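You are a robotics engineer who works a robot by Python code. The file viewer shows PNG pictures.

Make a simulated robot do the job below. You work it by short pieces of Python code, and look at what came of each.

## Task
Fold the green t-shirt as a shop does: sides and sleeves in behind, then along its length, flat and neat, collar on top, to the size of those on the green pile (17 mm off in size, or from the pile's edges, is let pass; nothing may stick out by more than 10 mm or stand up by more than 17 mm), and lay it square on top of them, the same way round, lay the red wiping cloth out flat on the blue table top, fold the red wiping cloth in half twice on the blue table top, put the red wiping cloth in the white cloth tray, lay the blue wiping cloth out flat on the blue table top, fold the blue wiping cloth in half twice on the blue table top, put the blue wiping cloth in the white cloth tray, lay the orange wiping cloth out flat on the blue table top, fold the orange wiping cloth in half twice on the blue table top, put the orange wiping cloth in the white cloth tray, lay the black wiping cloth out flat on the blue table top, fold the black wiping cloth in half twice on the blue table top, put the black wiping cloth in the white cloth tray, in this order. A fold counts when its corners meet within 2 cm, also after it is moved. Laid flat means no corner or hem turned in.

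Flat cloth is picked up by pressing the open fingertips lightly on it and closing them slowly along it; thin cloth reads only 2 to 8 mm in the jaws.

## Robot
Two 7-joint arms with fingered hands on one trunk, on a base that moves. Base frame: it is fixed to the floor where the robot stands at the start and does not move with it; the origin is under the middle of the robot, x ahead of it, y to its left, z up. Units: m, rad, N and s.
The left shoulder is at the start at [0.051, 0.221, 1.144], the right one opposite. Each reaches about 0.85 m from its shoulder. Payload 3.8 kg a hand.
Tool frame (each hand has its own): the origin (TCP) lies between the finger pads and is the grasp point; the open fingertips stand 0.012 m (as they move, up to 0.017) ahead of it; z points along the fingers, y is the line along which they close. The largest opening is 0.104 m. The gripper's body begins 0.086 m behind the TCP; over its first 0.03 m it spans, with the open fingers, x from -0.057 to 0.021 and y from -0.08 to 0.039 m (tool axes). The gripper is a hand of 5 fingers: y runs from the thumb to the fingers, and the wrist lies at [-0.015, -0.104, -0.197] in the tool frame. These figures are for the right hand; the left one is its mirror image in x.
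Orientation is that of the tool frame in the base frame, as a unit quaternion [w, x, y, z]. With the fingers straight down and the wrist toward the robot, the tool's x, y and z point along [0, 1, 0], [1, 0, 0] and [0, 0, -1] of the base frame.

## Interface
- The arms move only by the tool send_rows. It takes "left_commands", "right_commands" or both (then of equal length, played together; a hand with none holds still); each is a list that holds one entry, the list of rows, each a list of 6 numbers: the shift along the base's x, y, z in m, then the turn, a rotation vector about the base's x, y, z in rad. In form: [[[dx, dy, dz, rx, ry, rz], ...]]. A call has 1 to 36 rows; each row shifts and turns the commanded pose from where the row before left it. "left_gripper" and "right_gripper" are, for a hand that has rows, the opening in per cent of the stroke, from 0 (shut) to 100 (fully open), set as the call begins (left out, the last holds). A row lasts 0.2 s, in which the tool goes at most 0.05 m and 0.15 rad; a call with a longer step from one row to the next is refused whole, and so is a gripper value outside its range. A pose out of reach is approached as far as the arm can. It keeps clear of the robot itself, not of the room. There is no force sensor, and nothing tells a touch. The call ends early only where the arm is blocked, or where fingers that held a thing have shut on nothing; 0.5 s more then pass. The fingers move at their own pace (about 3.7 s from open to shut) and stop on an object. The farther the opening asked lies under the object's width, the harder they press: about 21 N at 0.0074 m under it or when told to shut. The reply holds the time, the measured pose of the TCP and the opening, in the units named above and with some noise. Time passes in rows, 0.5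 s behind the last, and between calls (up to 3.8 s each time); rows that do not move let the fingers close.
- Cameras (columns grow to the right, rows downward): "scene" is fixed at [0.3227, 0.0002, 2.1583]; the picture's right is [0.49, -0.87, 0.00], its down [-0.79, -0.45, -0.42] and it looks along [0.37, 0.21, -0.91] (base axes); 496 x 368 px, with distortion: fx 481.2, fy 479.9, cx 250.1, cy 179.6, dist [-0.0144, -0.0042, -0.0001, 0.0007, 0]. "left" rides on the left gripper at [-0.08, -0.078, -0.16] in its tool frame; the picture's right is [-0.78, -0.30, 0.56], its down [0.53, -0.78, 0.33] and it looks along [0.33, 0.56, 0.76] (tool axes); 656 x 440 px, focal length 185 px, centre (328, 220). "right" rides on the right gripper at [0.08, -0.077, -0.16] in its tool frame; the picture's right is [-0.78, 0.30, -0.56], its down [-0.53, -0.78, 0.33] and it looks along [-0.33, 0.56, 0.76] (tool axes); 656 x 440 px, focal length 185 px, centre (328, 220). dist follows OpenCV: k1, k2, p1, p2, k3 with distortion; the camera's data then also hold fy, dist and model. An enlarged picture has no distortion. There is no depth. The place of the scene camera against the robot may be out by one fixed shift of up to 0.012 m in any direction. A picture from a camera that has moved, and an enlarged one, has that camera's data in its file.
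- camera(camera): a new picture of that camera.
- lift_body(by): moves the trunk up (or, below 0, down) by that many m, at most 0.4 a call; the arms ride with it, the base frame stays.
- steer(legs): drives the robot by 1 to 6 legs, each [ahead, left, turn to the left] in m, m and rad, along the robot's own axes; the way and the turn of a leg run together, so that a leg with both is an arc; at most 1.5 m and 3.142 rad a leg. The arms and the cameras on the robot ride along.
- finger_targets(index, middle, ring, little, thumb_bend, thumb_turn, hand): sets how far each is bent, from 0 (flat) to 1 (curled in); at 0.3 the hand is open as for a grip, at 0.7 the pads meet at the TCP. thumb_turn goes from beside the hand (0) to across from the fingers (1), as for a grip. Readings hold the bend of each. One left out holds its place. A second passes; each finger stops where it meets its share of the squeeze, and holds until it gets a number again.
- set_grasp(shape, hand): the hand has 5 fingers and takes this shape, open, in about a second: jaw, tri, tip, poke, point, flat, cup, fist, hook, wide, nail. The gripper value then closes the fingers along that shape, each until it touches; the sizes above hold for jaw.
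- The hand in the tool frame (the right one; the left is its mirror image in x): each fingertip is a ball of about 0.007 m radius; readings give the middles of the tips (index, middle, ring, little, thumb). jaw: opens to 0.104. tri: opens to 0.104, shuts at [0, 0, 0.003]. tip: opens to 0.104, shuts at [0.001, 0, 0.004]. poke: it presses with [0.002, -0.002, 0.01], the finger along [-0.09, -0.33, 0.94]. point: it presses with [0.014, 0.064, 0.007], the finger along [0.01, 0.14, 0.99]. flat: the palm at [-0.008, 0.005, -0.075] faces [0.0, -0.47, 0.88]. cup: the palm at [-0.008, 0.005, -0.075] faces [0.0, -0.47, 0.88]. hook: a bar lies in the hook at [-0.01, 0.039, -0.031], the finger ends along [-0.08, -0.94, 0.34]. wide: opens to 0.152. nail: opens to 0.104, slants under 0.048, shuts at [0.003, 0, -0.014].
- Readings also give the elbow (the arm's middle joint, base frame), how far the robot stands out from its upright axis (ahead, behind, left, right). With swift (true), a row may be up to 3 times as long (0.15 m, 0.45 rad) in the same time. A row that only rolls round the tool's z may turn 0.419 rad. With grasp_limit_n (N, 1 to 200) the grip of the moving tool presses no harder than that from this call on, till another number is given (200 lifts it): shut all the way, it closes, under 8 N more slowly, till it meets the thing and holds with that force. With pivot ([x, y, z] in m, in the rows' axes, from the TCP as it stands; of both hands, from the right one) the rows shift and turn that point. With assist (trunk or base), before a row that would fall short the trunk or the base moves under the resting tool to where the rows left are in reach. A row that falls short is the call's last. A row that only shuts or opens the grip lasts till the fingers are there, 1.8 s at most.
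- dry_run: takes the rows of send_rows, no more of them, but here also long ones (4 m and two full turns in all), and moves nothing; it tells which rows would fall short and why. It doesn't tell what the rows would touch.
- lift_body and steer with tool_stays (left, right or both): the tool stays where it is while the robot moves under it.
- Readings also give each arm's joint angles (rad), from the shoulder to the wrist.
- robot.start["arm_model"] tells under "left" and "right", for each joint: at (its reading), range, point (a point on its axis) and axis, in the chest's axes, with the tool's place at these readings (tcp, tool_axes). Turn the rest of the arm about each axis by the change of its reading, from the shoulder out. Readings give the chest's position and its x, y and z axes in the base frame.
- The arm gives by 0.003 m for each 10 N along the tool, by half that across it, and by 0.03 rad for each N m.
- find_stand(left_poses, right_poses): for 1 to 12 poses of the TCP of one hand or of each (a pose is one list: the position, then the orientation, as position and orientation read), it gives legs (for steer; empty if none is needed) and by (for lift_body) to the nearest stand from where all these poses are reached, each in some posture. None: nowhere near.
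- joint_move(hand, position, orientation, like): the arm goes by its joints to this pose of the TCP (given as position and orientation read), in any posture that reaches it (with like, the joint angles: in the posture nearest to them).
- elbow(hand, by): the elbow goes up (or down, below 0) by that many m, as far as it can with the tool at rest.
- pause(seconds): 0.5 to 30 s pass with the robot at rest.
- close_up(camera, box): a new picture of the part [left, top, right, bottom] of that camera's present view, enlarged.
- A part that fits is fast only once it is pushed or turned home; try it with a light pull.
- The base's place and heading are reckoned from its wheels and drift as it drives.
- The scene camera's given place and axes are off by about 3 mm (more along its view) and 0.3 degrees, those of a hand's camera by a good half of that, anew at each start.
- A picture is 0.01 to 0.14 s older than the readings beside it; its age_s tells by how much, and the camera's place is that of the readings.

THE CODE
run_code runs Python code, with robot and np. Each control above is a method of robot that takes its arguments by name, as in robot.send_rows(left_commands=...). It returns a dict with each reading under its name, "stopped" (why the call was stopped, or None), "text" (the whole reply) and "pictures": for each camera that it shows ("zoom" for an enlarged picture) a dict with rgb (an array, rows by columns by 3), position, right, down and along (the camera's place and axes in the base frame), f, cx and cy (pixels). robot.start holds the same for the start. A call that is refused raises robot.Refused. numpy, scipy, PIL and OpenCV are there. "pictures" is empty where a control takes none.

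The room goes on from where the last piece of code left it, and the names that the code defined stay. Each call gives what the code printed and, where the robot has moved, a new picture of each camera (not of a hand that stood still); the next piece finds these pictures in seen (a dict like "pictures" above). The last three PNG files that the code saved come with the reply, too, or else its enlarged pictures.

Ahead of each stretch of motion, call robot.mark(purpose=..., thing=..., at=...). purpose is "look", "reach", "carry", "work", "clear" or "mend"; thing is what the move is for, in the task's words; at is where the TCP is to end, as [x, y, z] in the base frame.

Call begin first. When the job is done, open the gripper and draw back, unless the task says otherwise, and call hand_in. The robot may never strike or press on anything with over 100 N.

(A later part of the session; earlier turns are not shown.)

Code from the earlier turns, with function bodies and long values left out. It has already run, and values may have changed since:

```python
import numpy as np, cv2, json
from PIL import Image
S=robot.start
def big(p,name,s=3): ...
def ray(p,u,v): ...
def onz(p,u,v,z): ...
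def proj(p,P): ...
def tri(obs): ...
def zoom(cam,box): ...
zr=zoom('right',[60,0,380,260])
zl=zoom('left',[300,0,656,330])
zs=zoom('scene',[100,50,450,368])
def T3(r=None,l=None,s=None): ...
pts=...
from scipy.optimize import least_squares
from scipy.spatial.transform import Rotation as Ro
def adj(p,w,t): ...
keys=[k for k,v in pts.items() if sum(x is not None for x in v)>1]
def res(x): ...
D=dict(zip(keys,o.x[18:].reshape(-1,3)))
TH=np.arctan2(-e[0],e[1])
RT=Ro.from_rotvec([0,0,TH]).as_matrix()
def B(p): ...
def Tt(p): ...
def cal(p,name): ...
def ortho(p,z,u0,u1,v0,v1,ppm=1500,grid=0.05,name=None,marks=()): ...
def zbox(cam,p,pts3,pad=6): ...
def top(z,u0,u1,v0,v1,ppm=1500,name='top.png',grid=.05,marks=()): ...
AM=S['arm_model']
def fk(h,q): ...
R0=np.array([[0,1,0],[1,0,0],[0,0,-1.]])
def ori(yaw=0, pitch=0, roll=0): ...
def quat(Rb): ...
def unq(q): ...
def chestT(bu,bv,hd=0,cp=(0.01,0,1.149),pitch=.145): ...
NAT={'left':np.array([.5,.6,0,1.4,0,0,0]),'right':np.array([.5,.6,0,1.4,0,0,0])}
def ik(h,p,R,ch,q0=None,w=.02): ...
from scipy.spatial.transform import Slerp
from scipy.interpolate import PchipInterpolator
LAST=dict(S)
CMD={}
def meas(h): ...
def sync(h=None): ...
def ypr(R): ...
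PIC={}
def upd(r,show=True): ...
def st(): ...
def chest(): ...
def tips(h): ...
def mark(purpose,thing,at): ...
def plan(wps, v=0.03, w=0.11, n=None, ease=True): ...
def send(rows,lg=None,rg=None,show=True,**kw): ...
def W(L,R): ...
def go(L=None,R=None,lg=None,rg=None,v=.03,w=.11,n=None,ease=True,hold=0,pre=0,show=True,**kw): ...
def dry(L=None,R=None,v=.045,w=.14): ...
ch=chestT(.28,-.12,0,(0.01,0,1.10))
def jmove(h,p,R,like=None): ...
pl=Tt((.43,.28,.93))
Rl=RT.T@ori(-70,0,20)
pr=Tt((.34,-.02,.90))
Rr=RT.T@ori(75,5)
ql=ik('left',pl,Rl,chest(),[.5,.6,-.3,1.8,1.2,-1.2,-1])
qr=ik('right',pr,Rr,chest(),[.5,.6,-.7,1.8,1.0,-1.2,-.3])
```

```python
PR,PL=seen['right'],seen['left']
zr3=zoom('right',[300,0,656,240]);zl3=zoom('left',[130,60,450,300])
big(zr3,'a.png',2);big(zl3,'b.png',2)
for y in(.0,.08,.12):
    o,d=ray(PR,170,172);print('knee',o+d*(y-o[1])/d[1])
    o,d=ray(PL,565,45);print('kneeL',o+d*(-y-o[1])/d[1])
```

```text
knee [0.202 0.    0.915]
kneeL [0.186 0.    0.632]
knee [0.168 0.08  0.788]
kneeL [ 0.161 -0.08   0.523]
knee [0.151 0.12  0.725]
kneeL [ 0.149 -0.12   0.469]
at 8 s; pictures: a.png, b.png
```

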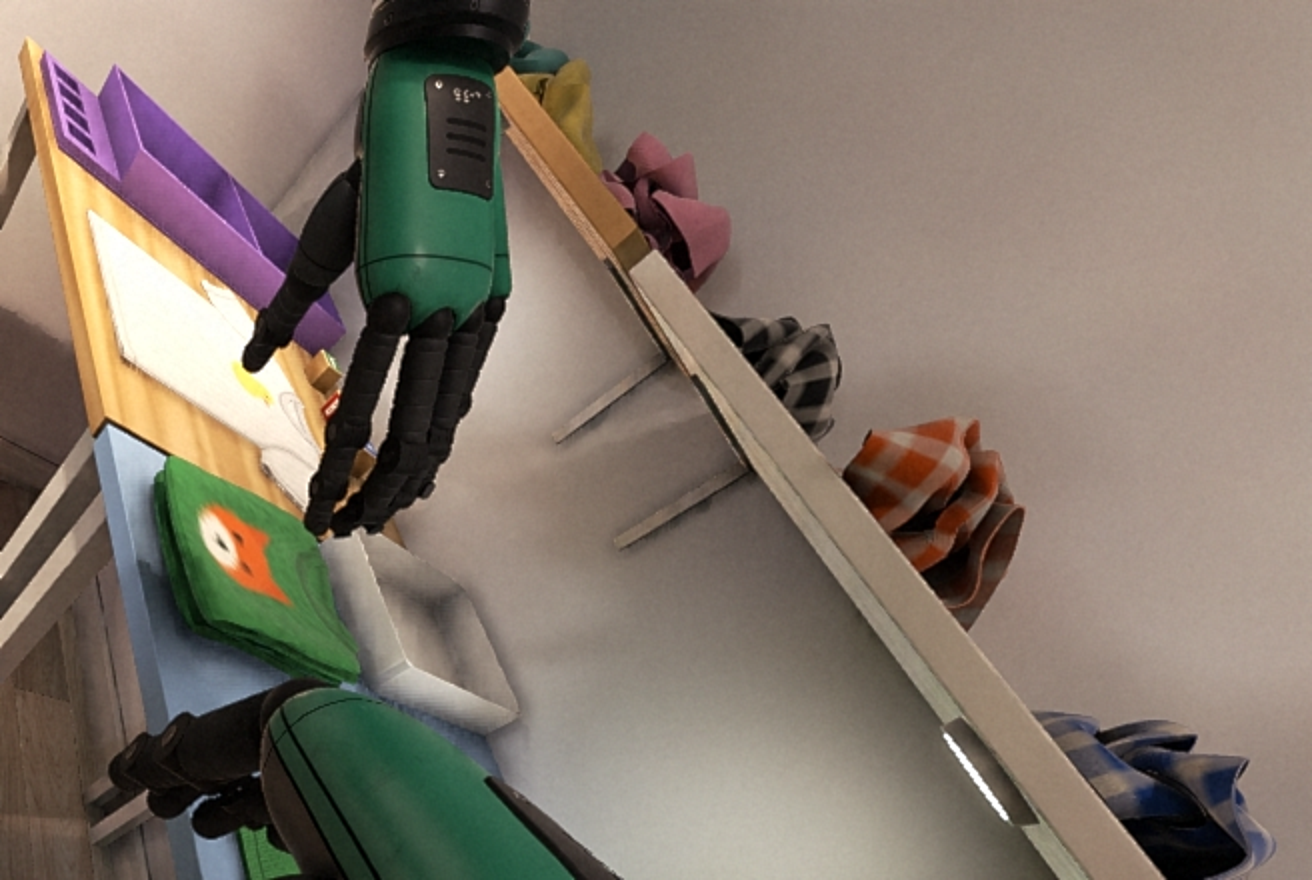

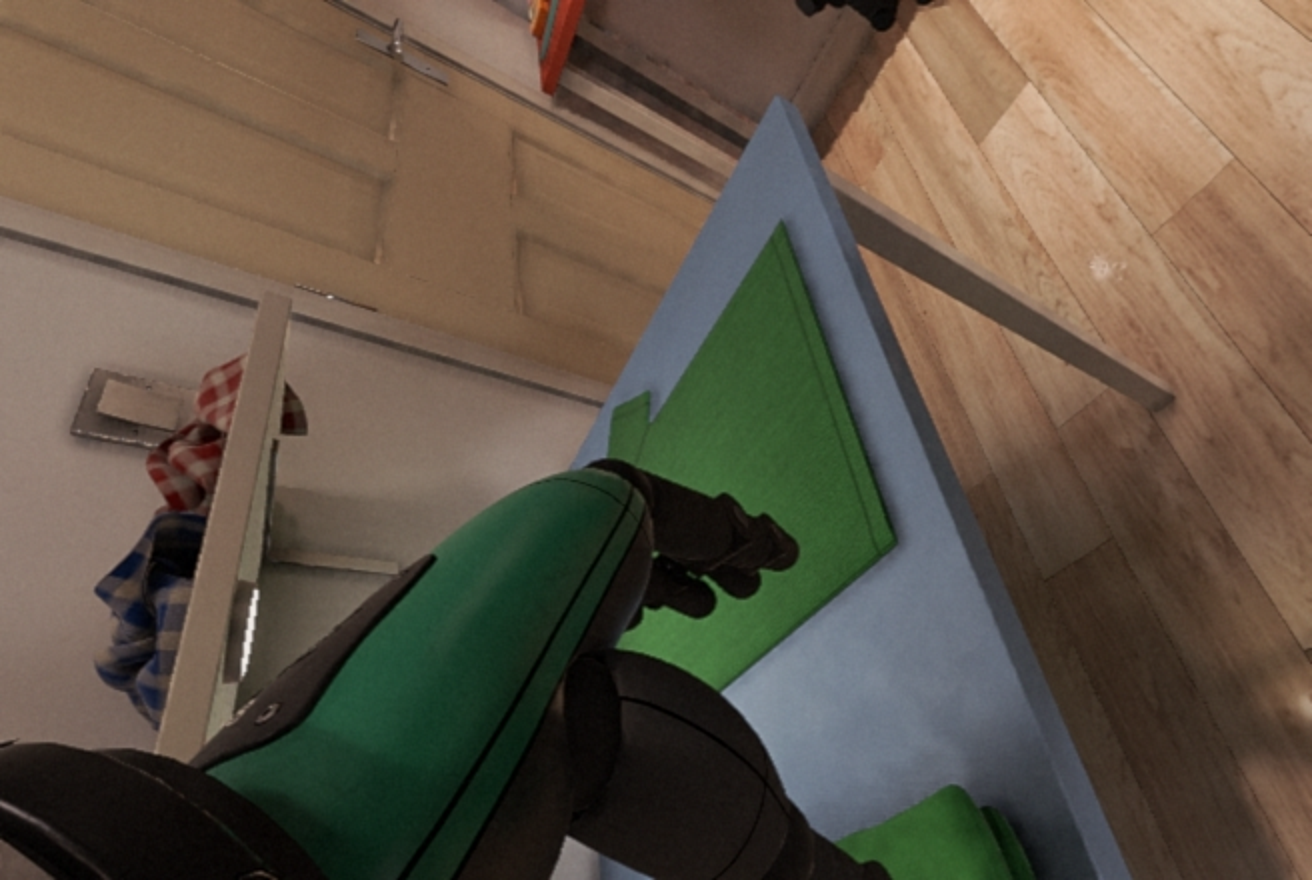

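```python
def cadj(p,x):
    M=np.array([p['right'],p['down'],p['along']]).T
    return adj(p,M@x[:3],M@x[3:6])
OBS=[]
for k,v in pts.items():
    for z,n,q in zip((zr,zl,zs),('right','left','scene'),v):
        if q and k in keys: OBS.append((k,z,n,q[0]/2-.25,q[1]/2-.25,0.5 if k[:3] in('hem','slv','pit','tab','nos','ear') else 2))
for k,q in {'tabFR':(779,95),'hemR':(781,219),'hemL':(896,544),'slvRbot':(649,390),'slvRtop':(612,407),'pitR':(651,423),'shelfFR':(266,292)}.items(): OBS.append((k,zl3,'left',q[0]/2-.25,q[1]/2-.25,.6))
for k,q in {'tabFL':(107,421),'nose':(220,543),'earR':(292,606),'trayFR':(408,660),'shelfFL':(655,249)}.items(): OBS.append((k,zr3,'right',q[0]/2-.25,q[1]/2-.25,1))
CI={'right':0,'left':6,'scene':12}
def res(x):
    D=dict(zip(keys,x[18:].reshape(-1,3)));r=[]
    for k,z,n,u,v,s in OBS: r+=list((proj(cadj(z,x[CI[n]:CI[n]+6]),D[k])-[u,v])/s)
    r+=list(x[0:3]/.005)+list(x[3:6]/.003)+list(x[6:9]/.005)+list(x[9:12]/.003)+list(x[12:15]/.005)+list(x[15:18]/.007)
    for grp in(['hemL','hemR','slvLtop','slvLbot','pitL','slvRtop','slvRbot','pitR'],['tabFR','tabFL','tabBR']):
        zz=np.array([D[k][2] for k in grp]); r+=list((zz-zz.mean())/.002)
    r.append((D['shelfFR'][2]-D['shelfFL'][2])/.003)
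    return np.array(r)
o=least_squares(res,np.r_[np.zeros(18),np.array([D[k] for k in keys]).ravel()],loss='soft_l1')
print(o.cost,o.x[:18].reshape(3,6)*1000)
D=dict(zip(keys,o.x[18:].reshape(-1,3)))
for k in keys: print(k,Tt(D[k]).round(4))
CAL={n:o.x[i:i+6] for n,i in CI.items()}
def cal(p,name): return cadj(p,CAL[name])
def onT(p,u,v,z): return Tt(onz(p,u,v,z))
def triT(obs):
    X,e=tri(obs);return Tt(X),e
print('lamp',triT([(cal(zr3,'right'),945/2,735/2),(cal(zl3,'left'),243/2,678/2)]),triT([(cal(zr3,'right'),1006/2,822/2),(cal(zl3,'left'),257/2,590/2)]))
```

```text
36.52806092990957 [[ -8.634   4.442 -14.581  -3.127  -2.161   2.566]
 [ -3.314   4.029  -3.702  -1.53   -0.589   3.148]
 [ -1.201   5.641  -6.379   1.746  -3.12   -0.931]]
hemL [0.562 0.032 0.758]
hemR [ 0.563 -0.302  0.757]
slvLtop [0.898 0.128 0.756]
slvLbot [0.808 0.072 0.756]
pitL [0.821 0.035 0.756]
slvRtop [ 0.901 -0.394  0.757]
slvRbot [ 0.811 -0.338  0.758]
pitR [ 0.823 -0.301  0.755]
neckL [ 1.014 -0.079  0.75 ]
neckR [ 1.011 -0.186  0.755]
tabFR [ 0.524 -0.438  0.751]
tabFL [0.52  0.419 0.747]
tabBR [ 1.073 -0.434  0.749]
shelfFR [ 0.824 -0.323  1.092]
shelfFL [0.814 0.425 1.09 ]
trayFR [0.806 0.211 0.807]
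trayFL [0.798 0.396 0.818]
nose [0.588 0.276 0.786]
earL [0.656 0.315 0.794]
earR [0.662 0.237 0.789]
pileFL [0.547 0.354 0.789]
pileFR [0.551 0.182 0.787]
pileBR [0.75  0.188 0.771]
lamp (array([0.86 , 0.003, 1.067]), [array([-5. ,  1.5]), array([-4.1, -0.2])]) (array([ 0.848, -0.057,  1.067]), [array([-5. ,  1.2]), array([-3.5, -0.4])])
at 8 s; pictures: none, as the robot has not moved
```

```python
def basepose():
    x,y,h=LAST['robot x, y, heading'];p=Tt((x,y,0));return p[0],p[1],h-TH
def drive(u,v,hd=0,**kw):
    bu,bv,bh=basepose();d=Ro.from_euler('z',-bh).apply([u-bu,v-bv,0]);th=hd-bh
    d=Ro.from_euler('z',-th/2).apply(d)*((th/2)/np.sin(th/2) if abs(th)>1e-4 else 1)
    r=robot.steer(legs=[[float(d[0]),float(d[1]),float(th)]],**kw);upd(r,False);sync();st();print('base',np.round(basepose(),4),LAST['stands out']);return r
def lift(by,**kw):
    r=robot.lift_body(by=by,**kw);upd(r,False);sync();st();print(chest()[0],chest()[1][:,0],LAST['trunk travel left (down, up)'])
mark('reach','green t-shirt',(.71,.16,.88))
drive(.28,-.12)
lift(-.05)
```

```text
l [0.705 0.161 0.93 ] [-70.2   0.2  20.2] err [0. 0. 0.] w 0.1036 elb [0.339 0.346 0.982] q [ 0.04  0.96  0.28  2.24  1.38 -1.35 -0.86]
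r [ 0.614 -0.139  0.9  ] [74.9  4.9  0. ] err [0. 0. 0.] w 0.1039 elb [ 0.442 -0.503  0.93 ] q [ 0.55  0.65 -0.61  2.37  1.08 -1.41 -0.19]
base [ 0.276 -0.117  0.001] [0.49, 0.36, 0.54, 0.45]
l [0.705 0.16  0.881] [-70.2   0.2  20.1] err [0. 0. 0.] w 0.1036 elb [0.341 0.352 0.934] q [ 0.    0.99  0.39  2.31  1.42 -1.34 -0.84]
r [ 0.615 -0.139  0.851] [74.9  4.8  0. ] err [0. 0. 0.] w 0.1039 elb [ 0.468 -0.528  0.898] q [ 0.69  0.76 -0.7   2.44  1.11 -1.33 -0.09]
[ 0.306 -0.119  1.096] [ 0.978 -0.001 -0.21 ] [-0.172, 0.284]
at 12 s; pictures: scene, right, left
```

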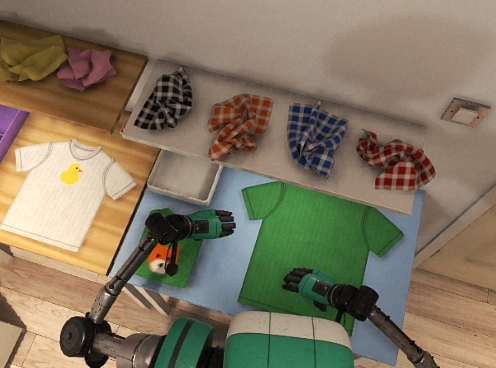

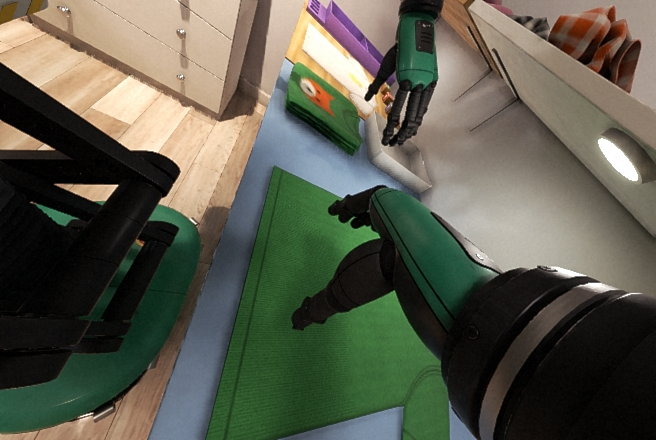

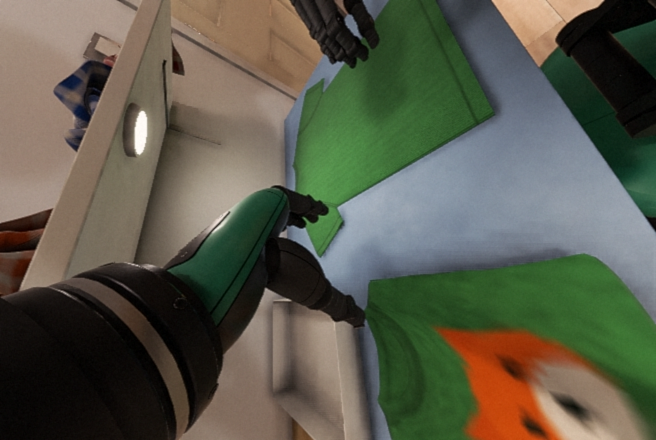

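```python
A1=dict(seen)
zA_r=zoom('right',[230,130,330,200]);zA_l=zoom('left',[440,80,540,150]);zA_l2=zoom('left',[280,195,380,265])
mark('reach','green t-shirt',(.885,.10,.80))
go(L=[((.80,.13,.83),ori(-78,0,20)),((.887,.10,.80),ori(-85,0,20))],R=[((.595,-.05,.83),ori(83)),((.58,.01,.80),ori(90))],lg=32,rg=32,v=.02)
print(tips('left'),tips('right'))
zB_r=zoom('right',[230,170,430,310]);zB_l=zoom('left',[230,170,430,310])
Image.fromarray(np.vstack([np.hstack([zA_r['rgb'],zA_l['rgb']]),np.hstack([zB_r['rgb'],zB_l['rgb']]),np.hstack([zA_l2['rgb'],zA_l2['rgb']*0])])).save('a.png')
```

```text
l [0.887 0.1   0.799] [-84.9  -0.2  20.1] err [ 0.2  0.2 -1.1] w 0.035 elb [0.512 0.272 0.916] q [ 0.87  0.67 -0.44  1.48  1.31 -1.32 -1.29]
r [0.58  0.011 0.799] [90.2 -0.1  0.1] err [ 0.   0.5 -1.2] w 0.0344 elb [ 0.533 -0.39   0.868] q [ 0.87  0.26 -1.13  2.09  0.89 -1.4  -0.13]
[[0.884 0.076 0.793]
 [0.902 0.078 0.799]
 [0.914 0.078 0.808]
 [0.926 0.078 0.825]
 [0.886 0.125 0.796]] [[ 0.573  0.034  0.795]
 [ 0.591  0.035  0.794]
 [ 0.607  0.036  0.799]
 [ 0.623  0.036  0.811]
 [ 0.581 -0.014  0.796]]
at 15 s; pictures: scene, right, left, a.png
```

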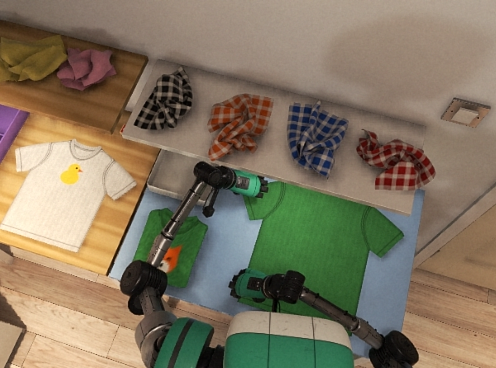

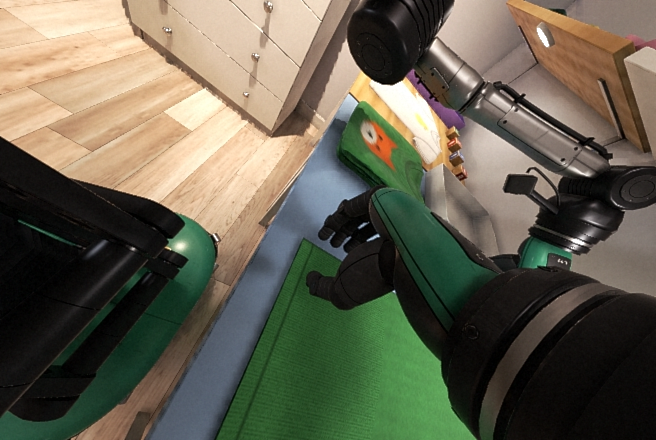

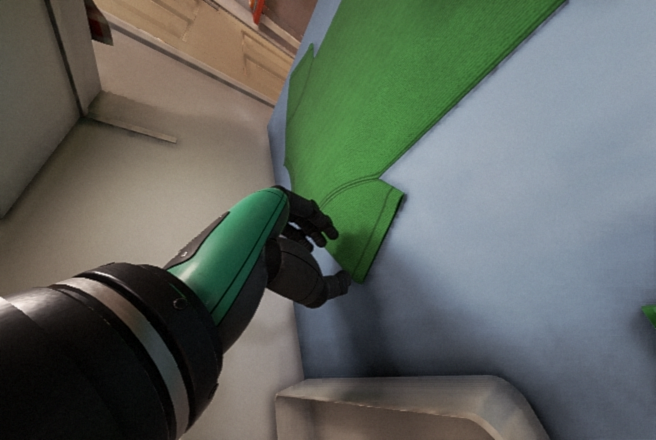

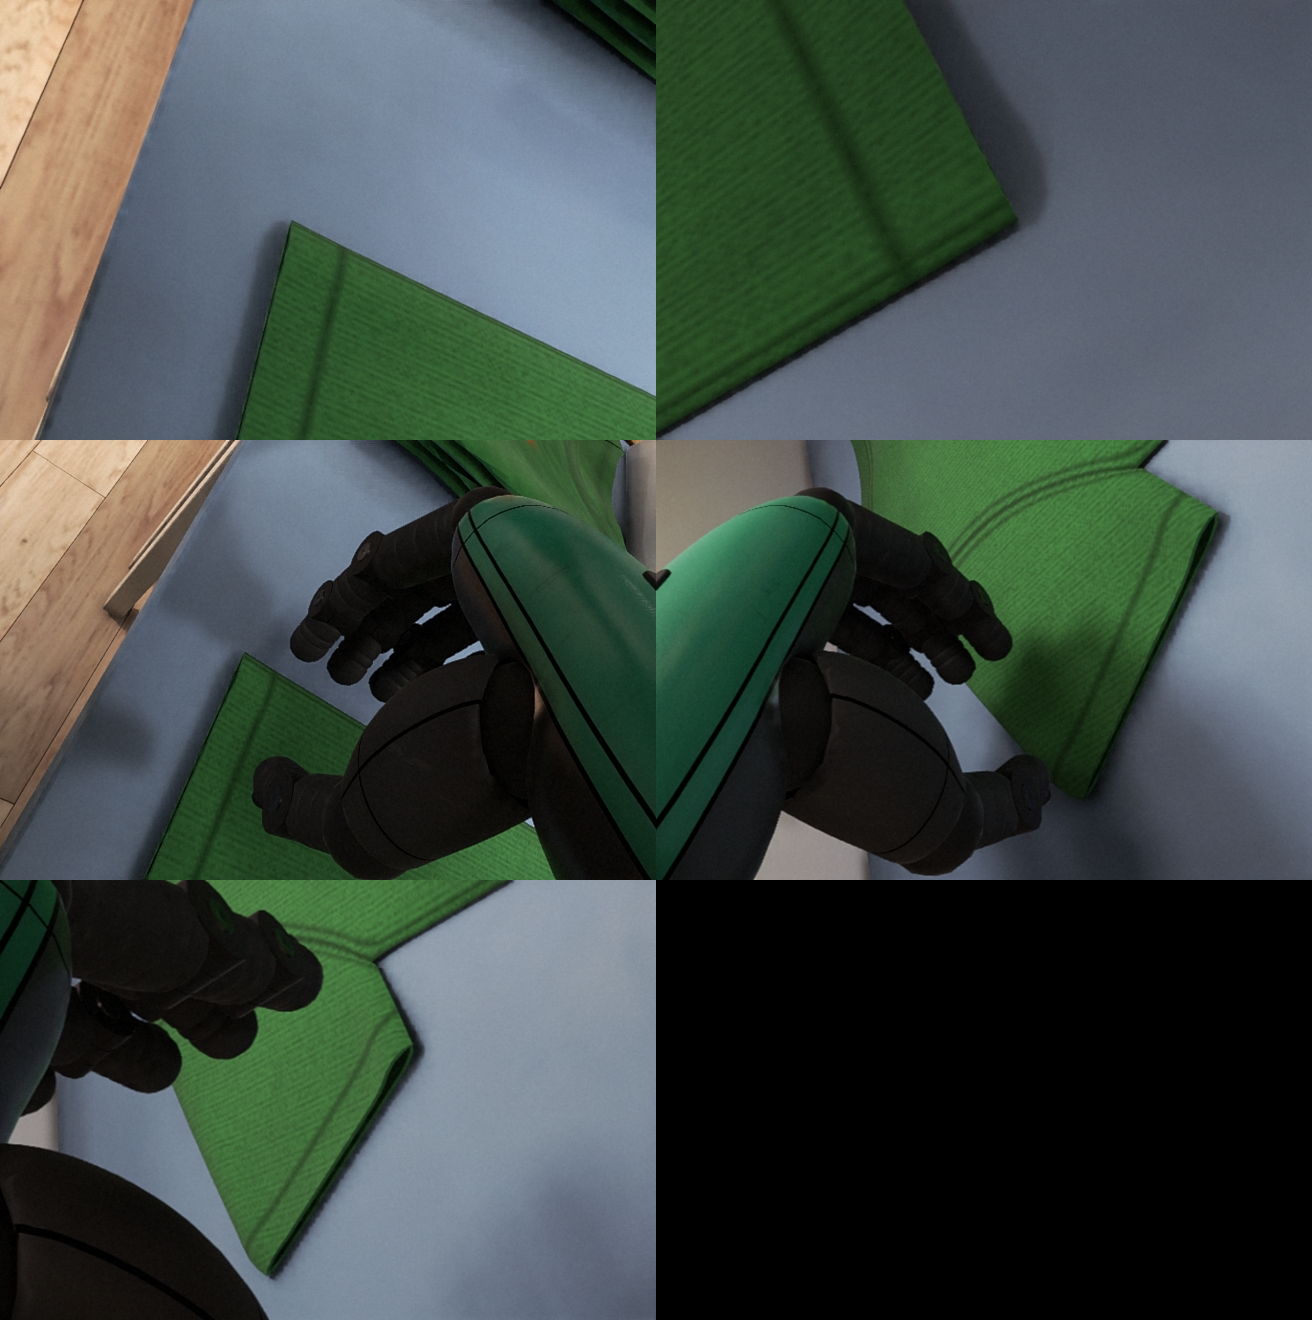

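```python
for f in(lambda p,n:p,cal):
    print('hem',triT([(f(zA_r,'right'),292,222),(f(zB_r,'right'),245,653-440)]),triT([(f(zA_r,'right'),292,222),(f(zA_l,'left'),1018-656,219),(f(zB_r,'right'),245,653-440)]))
    print('tip',triT([(f(zA_l2,'left'),268,1275-880),(f(zB_l,'left'),1086-656,798-440)]))
    print('bot',triT([(f(zA_l2,'left'),413,1045-880),(f(zB_l,'left'),1217-656,514-440)]))
    print('pit',triT([(f(zA_l2,'left'),375,962-880),(f(zB_l,'left'),1141-656,468-440)]))
for h,z in(('right',zB_r),('left',zB_l)):
    print(h,proj(z,tips(h)@RT.T)+[656*(h=='left'),440],proj(cal(z,h),tips(h)@RT.T)+[656*(h=='left'),440])
```

```text
hem (array([0.563, 0.032, 0.762]), [array([3.1, 0.1]), array([-2.1, -0.3])]) (array([0.562, 0.034, 0.759]), [array([-4.2, -2.1]), array([-34.3,  11.9]), array([-6.1, -5.3])])
tip (array([0.899, 0.131, 0.756]), [array([ 0. , -0.2]), array([0.1, 0.2])])
bot (array([0.807, 0.074, 0.76 ]), [array([-0.3, -0.5]), array([0.6, 0.5])])
pit (array([0.822, 0.039, 0.758]), [array([-0.4, -0.4]), array([0.5, 0.3])])
hem (array([0.564, 0.035, 0.754]), [array([4.5, 0.1]), array([-2.9, -0.4])]) (array([0.562, 0.033, 0.757]), [array([ 0.6, -4.2]), array([-16.3,   7.4]), array([-5.4, -0.5])])
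tip (array([0.902, 0.129, 0.753]), [array([-0.4, -2.3]), array([1. , 2.3])])
bot (array([0.809, 0.073, 0.759]), [array([-1.8, -2.6]), array([2.6, 2.2])])
pit (array([0.824, 0.039, 0.758]), [array([-1.9, -2. ]), array([2.2, 1.5])])
right [[308.575 638.363]
 [347.213 662.275]
 [387.967 678.216]
 [442.488 690.423]
 [281.939 775.305]] [[314.08  639.9  ]
 [352.508 664.391]
 [393.33  680.984]
 [448.32  694.185]
 [286.337 778.923]]
left [[ 990.204  637.858]
 [ 952.596  665.201]
 [ 913.647  681.661]
 [ 859.133  692.671]
 [1022.793  777.115]] [[ 992.293  638.302]
 [ 953.882  665.841]
 [ 914.255  682.389]
 [ 858.878  693.422]
 [1025.517  780.241]]
at 15 s; pictures: none, as the robot has not moved
```

```python
def zz2(name='a.png',hs=('right','left'),box=[230,170,430,310]):
    zs=[zoom(h,box) for h in hs];Image.fromarray(np.hstack([z['rgb'] for z in zs])).save(name);return zs
mark('reach','green t-shirt',(.896,.097,.766))
go(L=[((.896,.097,.768),ori(-87,3,20))],R=[((.578,.006,.768),ori(90,2))],v=.008)
print(tips('left'),tips('right'));zz2()
```

```text
l [0.896 0.097 0.772] [-86.8   3.   20.3] err [-0.1  0.3  3.7] w 0.0353 elb [0.514 0.262 0.909] q [ 0.86  0.62 -0.44  1.36  1.36 -1.28 -1.43]
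r [0.578 0.006 0.769] [90.2  2.   0.1] err [-0.5  0.1  1.5] w 0.035 elb [ 0.515 -0.407  0.859] q [ 0.81  0.32 -1.14  2.08  0.86 -1.29 -0.19]
[[0.893 0.074 0.767]
 [0.91  0.075 0.773]
 [0.922 0.075 0.783]
 [0.934 0.075 0.799]
 [0.896 0.123 0.769]] [[ 0.571  0.03   0.766]
 [ 0.589  0.03   0.766]
 [ 0.604  0.031  0.771]
 [ 0.62   0.032  0.783]
 [ 0.578 -0.018  0.766]]
at 16 s; pictures: scene, right, left, a.png
```

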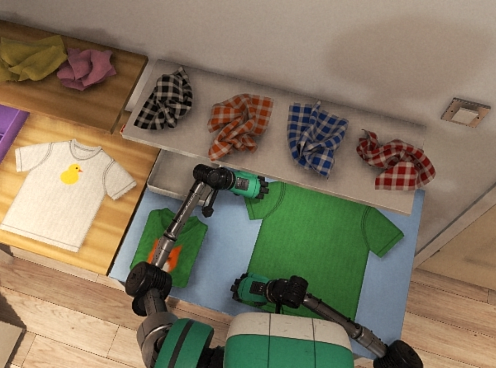

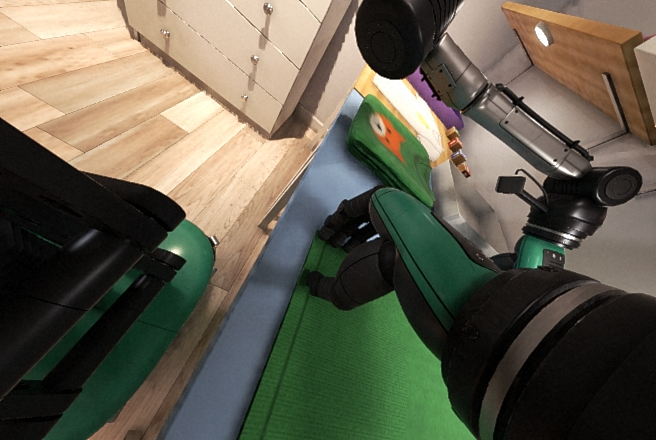

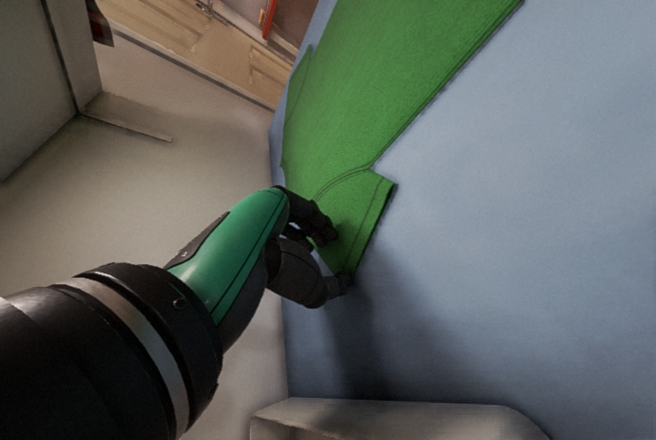

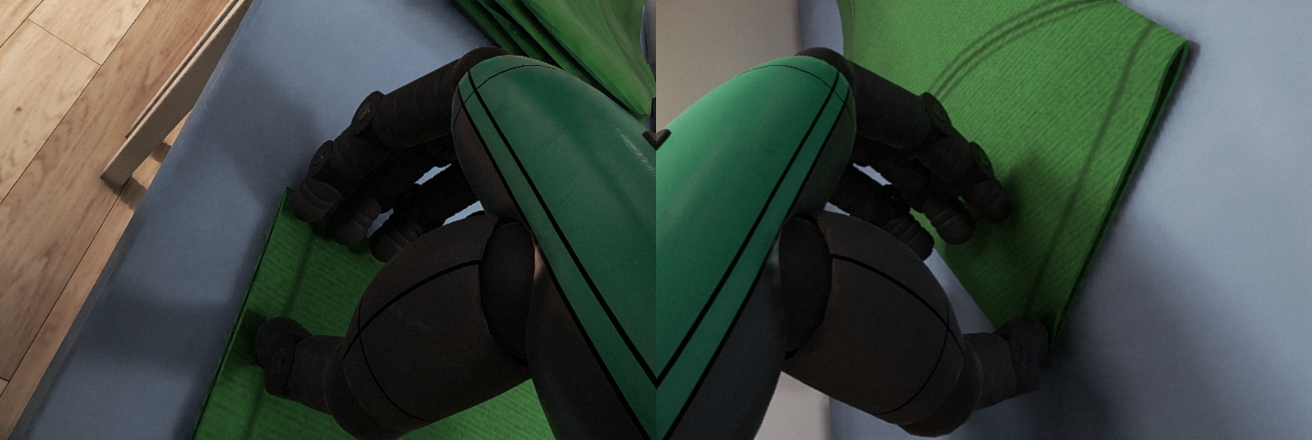

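```python
mark('work','green t-shirt',(.896,.084,.769))
go(L=[((.8953,.084,.7695),None)],R=[((.578,-.007,.7675),None)],lg=0,rg=0,n=6,ease=False,hold=2)
print(tips('left'),tips('right'));zz2(box=[260,200,400,294])
```

```text
l [0.896 0.084 0.772] [-86.7   3.3  20.1] err [0.9 0.2 3. ] w 0.0059 elb [0.517 0.257 0.907] q [ 0.86  0.6  -0.45  1.38  1.34 -1.27 -1.4 ]
r [ 0.578 -0.006  0.77 ] [90.4  2.2 -0. ] err [-0.1  1.   2.1] w 0.0 elb [ 0.511 -0.419  0.859] q [ 0.8   0.36 -1.13  2.12  0.88 -1.29 -0.2 ]
[[0.893 0.073 0.767]
 [0.907 0.078 0.774]
 [0.922 0.08  0.782]
 [0.933 0.081 0.799]
 [0.895 0.087 0.773]] [[ 0.571 -0.007  0.767]
 [ 0.589 -0.003  0.765]
 [ 0.606 -0.005  0.769]
 [ 0.621 -0.004  0.781]
 [ 0.579 -0.011  0.767]]
at 19 s; pictures: scene, right, left, a.png
```

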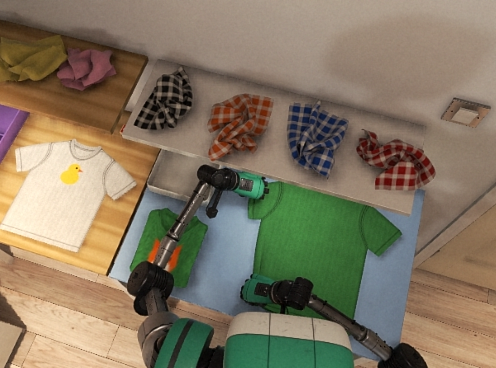

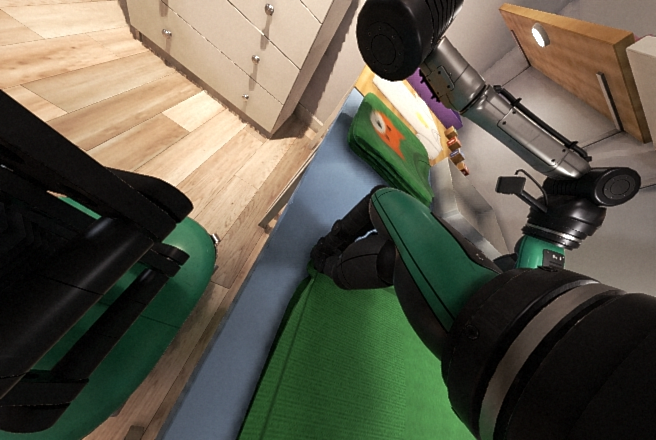

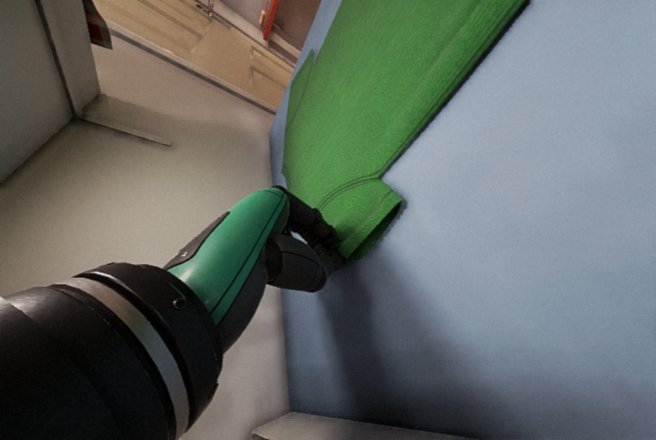

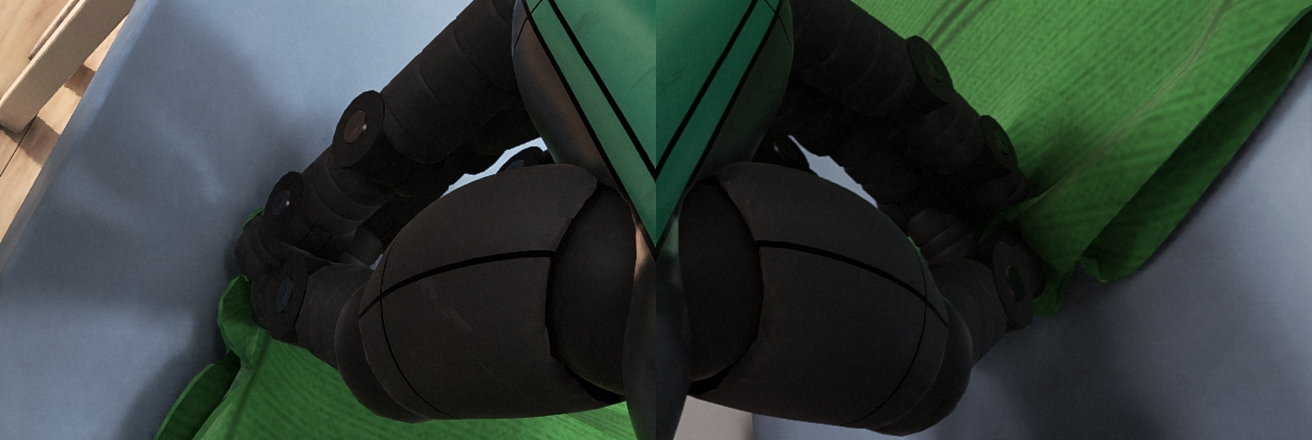

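```python
mark('work','green t-shirt',(.896,.02,.835))
go(L=[((.896,.066,.805),ori(-87,0,25)),((.896,.02,.835),ori(-87,-5,32))],R=[((.578,-.014,.785),ori(90,6)),((.578,-.03,.797),ori(90,14))],v=.015)
print(tips('left'),tips('right'));zz2()
```

```text
l [0.897 0.021 0.834] [-86.9  -5.   32.1] err [ 0.6  0.5 -1. ] w 0.0031 elb [0.525 0.251 0.91 ] q [ 0.9   0.59 -0.55  1.68  1.07 -1.23 -1.16]
r [ 0.579 -0.03   0.796] [90.  14.2  0.2] err [ 0.9  0.1 -0.9] w 0.0 elb [ 0.478 -0.471  0.862] q [ 0.68  0.55 -1.    2.25  1.03 -1.09 -0.33]
[[0.895 0.011 0.825]
 [0.907 0.015 0.837]
 [0.919 0.017 0.847]
 [0.927 0.014 0.866]
 [0.896 0.024 0.833]] [[ 0.573 -0.031  0.793]
 [ 0.59  -0.026  0.792]
 [ 0.607 -0.029  0.795]
 [ 0.622 -0.03   0.808]
 [ 0.582 -0.035  0.791]]
at 21 s; pictures: scene, right, left, a.png
```

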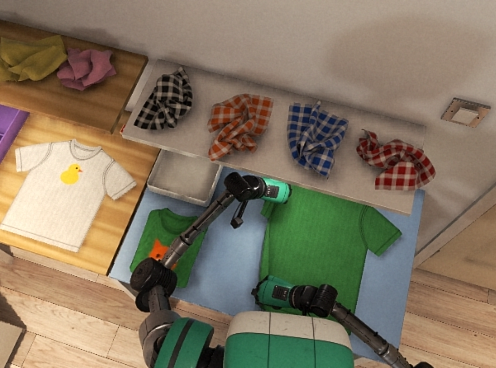

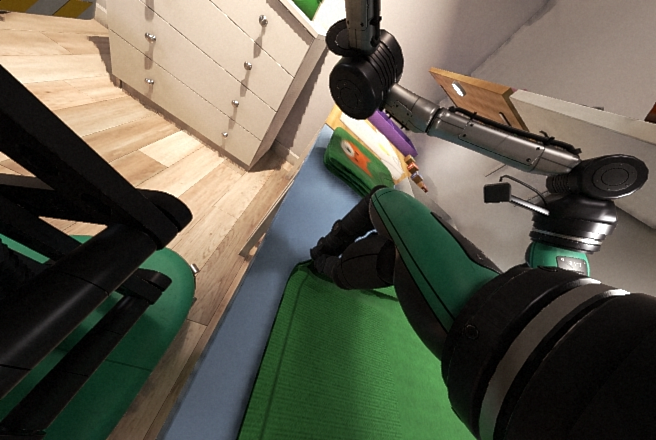

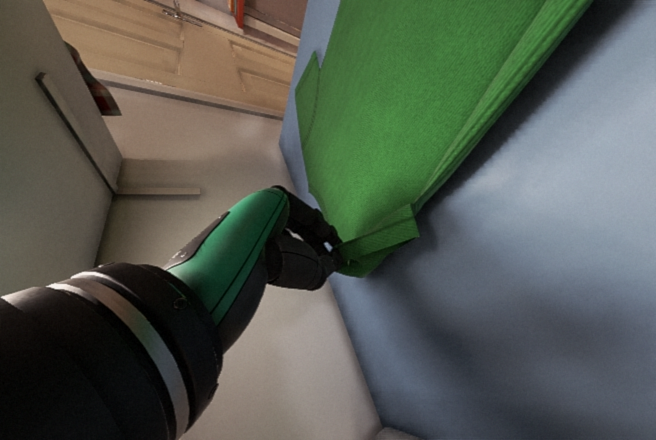

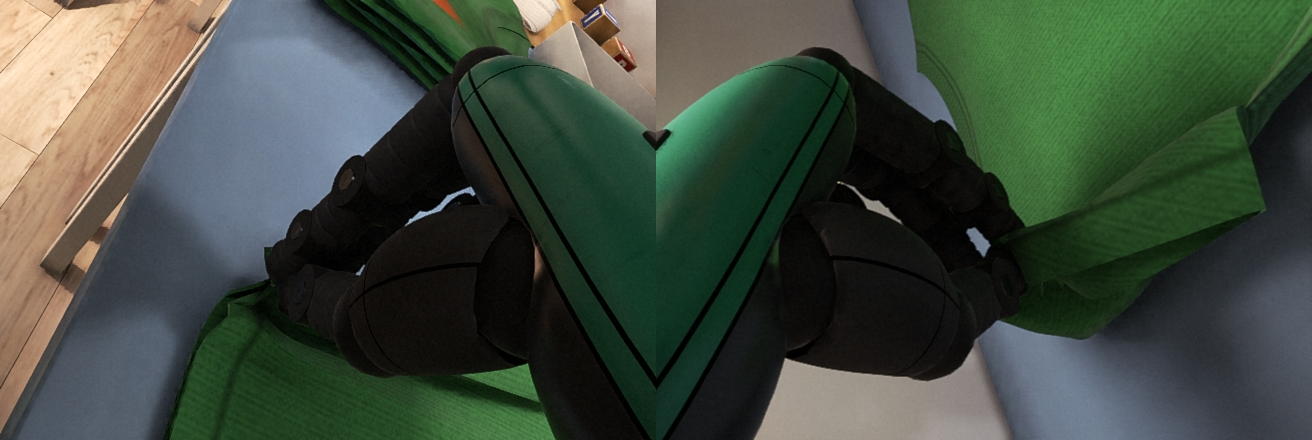

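```python
def wrist(h,p,R): return np.array(p)+R@np.array([.015 if h=='left' else -.015,-.104,-.197])
L=[((.896,-.04,.84),ori(-87,-10,42)),((.896,-.10,.825),ori(-87,-20,42)),((.896,-.148,.795),ori(-87,-30,38))]
Rr=[((.578,-.045,.80),ori(90,25)),((.578,-.062,.795),ori(90,35)),((.578,-.075,.785),ori(90,42))]
for p,R in L: print(wrist('left',p,R))
dry(L,Rr)
mark('work','green t-shirt',L[-1][0])
go(L,Rr,v=.018)
zz2();top(.76,.5,.95,-.35,.1,1500,'b.png')
```

```text
[0.772 0.029 1.012]
[ 0.773 -0.062  1.008]
[ 0.786 -0.146  0.989]
every row is in reach
left fingertips at the last pose, as now bent (base frame): [[0.907, 0.043, 0.782], [0.919, 0.043, 0.796], [0.931, 0.043, 0.807], [0.939, 0.034, 0.823], [0.906, 0.051, 0.794]]
right fingertips at the last pose, as now bent (base frame): [[0.574, 0.051, 0.782], [0.59, 0.058, 0.783], [0.608, 0.057, 0.783], [0.624, 0.054, 0.795], [0.583, 0.049, 0.778]]
l [ 0.896 -0.147  0.794] [-86.9 -30.   38.2] err [ 0.2  0.5 -1.4] w 0.0031 elb [0.587 0.109 0.921] q [ 1.12  0.11 -0.99  1.39  0.48 -1.38 -0.93]
r [ 0.579 -0.075  0.784] [89.7 42.   0.3] err [ 0.8  0.1 -0.8] w 0.0 elb [ 0.38  -0.535  0.871] q [ 0.27  0.8  -0.74  2.18  1.82 -0.69 -1.26]
at 24 s; pictures: scene, right, left, a.png, b.png
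```

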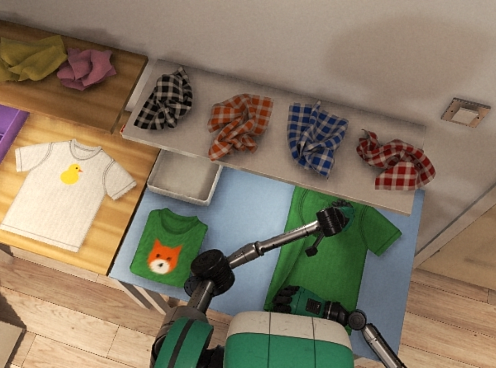

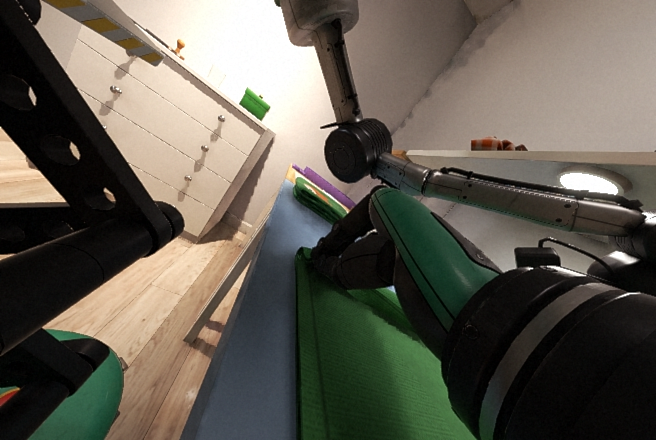

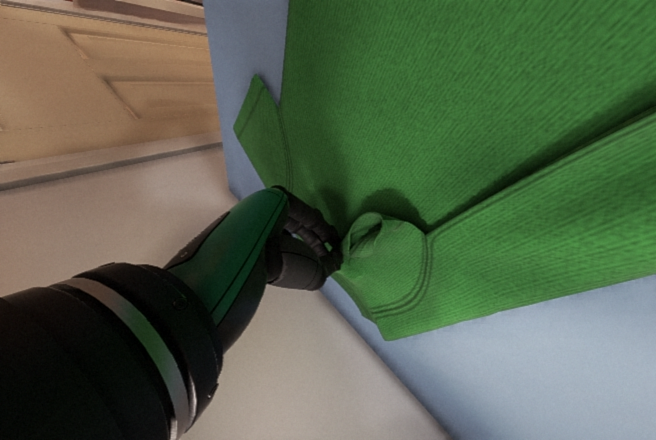

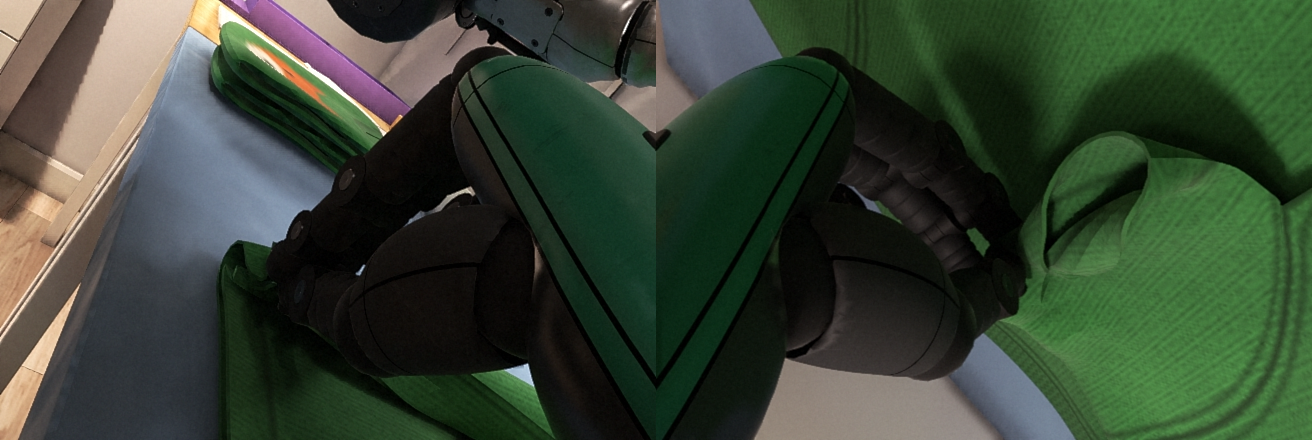

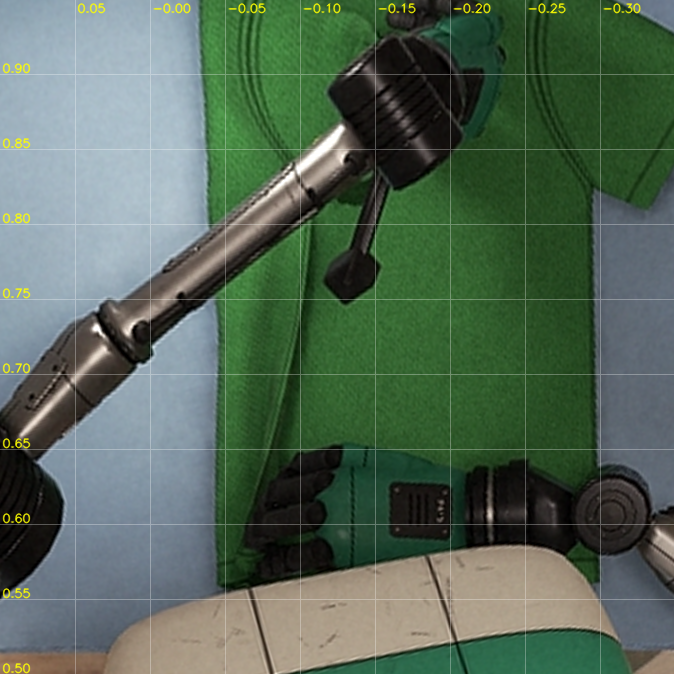

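```python
mark('work','green t-shirt',(.896,-.167,.783))
go(L=[((.896,-.167,.783),ori(-87,-33,36))],R=[((.578,-.076,.779),ori(90,45))],v=.008,show=False)
mark('clear','green t-shirt',(.89,-.235,.795))
go(L=[((.896,-.18,.783),None),((.896,-.21,.785),None),((.89,-.235,.795),ori(-87,-28,36))],R=[((.578,-.09,.779),None),((.578,-.12,.781),None),((.578,-.15,.795),None)],lg=25,rg=25,v=.009,pre=1)
zz2();top(.76,.5,.95,-.35,.1,1500,'b.png')
```

```text
l [ 0.89  -0.235  0.794] [-87.1 -27.8  36. ] err [ 0.2  0.3 -1.2] w 0.0244 elb [0.611 0.052 0.974] q [ 1.35 -0.07 -1.25  1.12  0.67 -1.25 -0.74]
r [ 0.579 -0.15   0.794] [89.7 44.8  0.2] err [ 0.6  0.2 -0.7] w 0.0269 elb [ 0.342 -0.571  0.906] q [ 0.04  0.95 -0.45  2.19  2.15 -0.82 -1.53]
at 29 s; pictures: scene, right, left, a.png, b.png
```

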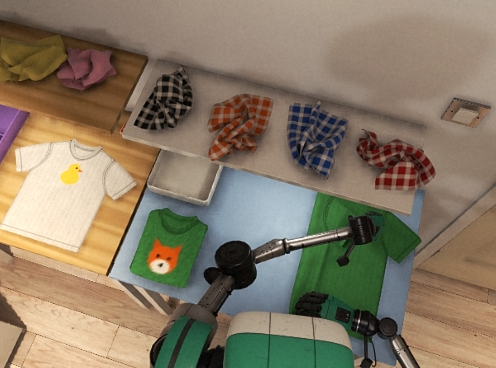

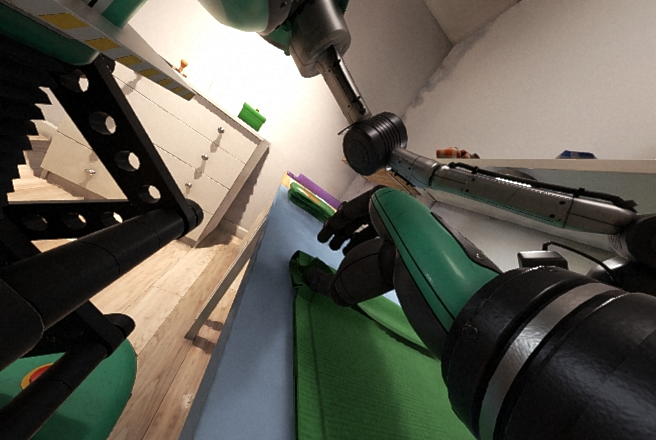

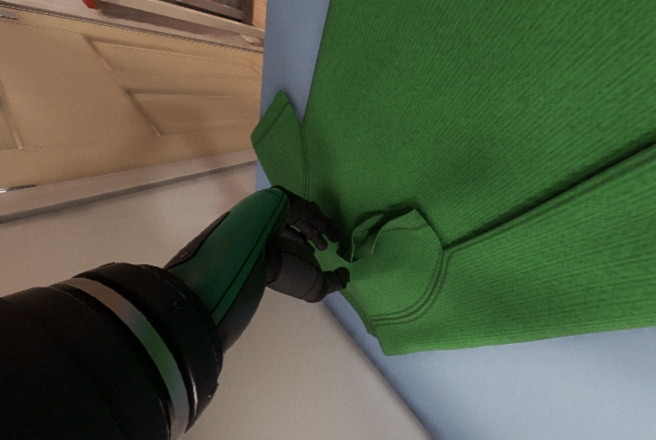

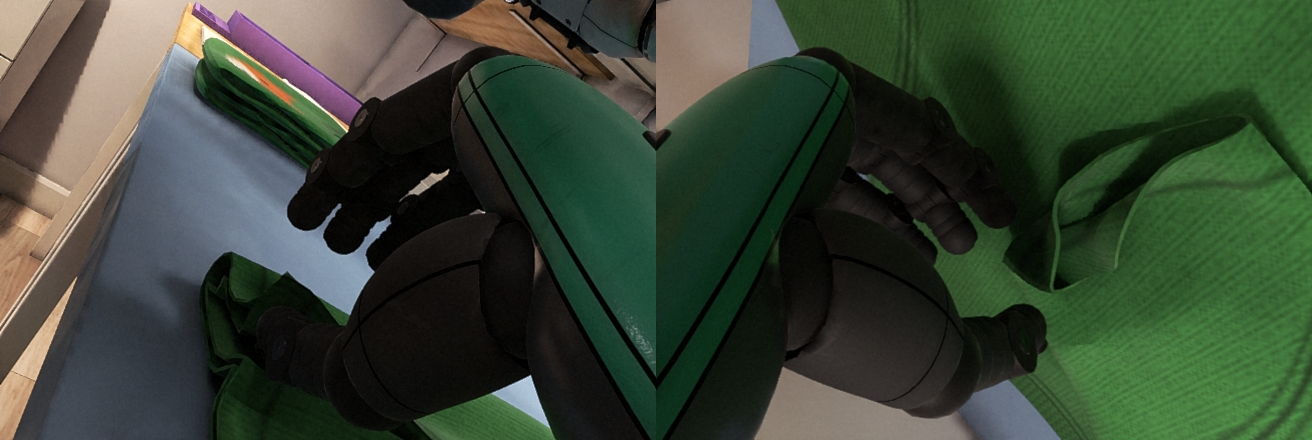

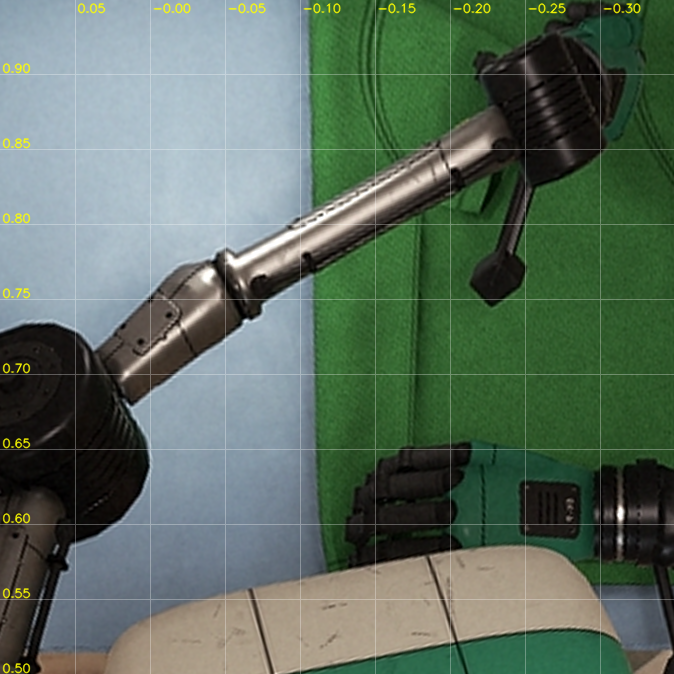

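```python
mark('clear','green t-shirt',(.68,-.03,.85))
go(L=[((.87,-.23,.825),ori(-85,-20,40)),((.76,-.10,.85),ori(-80,-5,25)),((.68,-.03,.85),ori(-80,5,0))],R=[((.58,-.16,.83),ori(90,35)),((.64,-.28,.86),ori(80,20)),((.72,-.38,.86),ori(75,5,-15))],v=.03)
top(.76,.5,1.05,-.52,0,1700,'b.png');za=zoom('left',[250,0,600,300]);big(za,'a.png',2)
```

```text
l [ 0.681 -0.029  0.849] [-80.    4.9   0.2] err [ 0.6  0.6 -1.5] w 0.0244 elb [0.464 0.329 0.943] q [ 0.77  0.95 -0.62  2.21  1.48 -1.23 -0.47]
r [ 0.72  -0.38   0.859] [ 75.3   5.  -14.7] err [ 0.4 -0.3 -1.1] w 0.0269 elb [ 0.38  -0.619  1.171] q [ 0.13  1.89 -0.2   2.16  2.35 -0.55 -1.31]
at 32 s; pictures: scene, right, left, b.png, a.png
```

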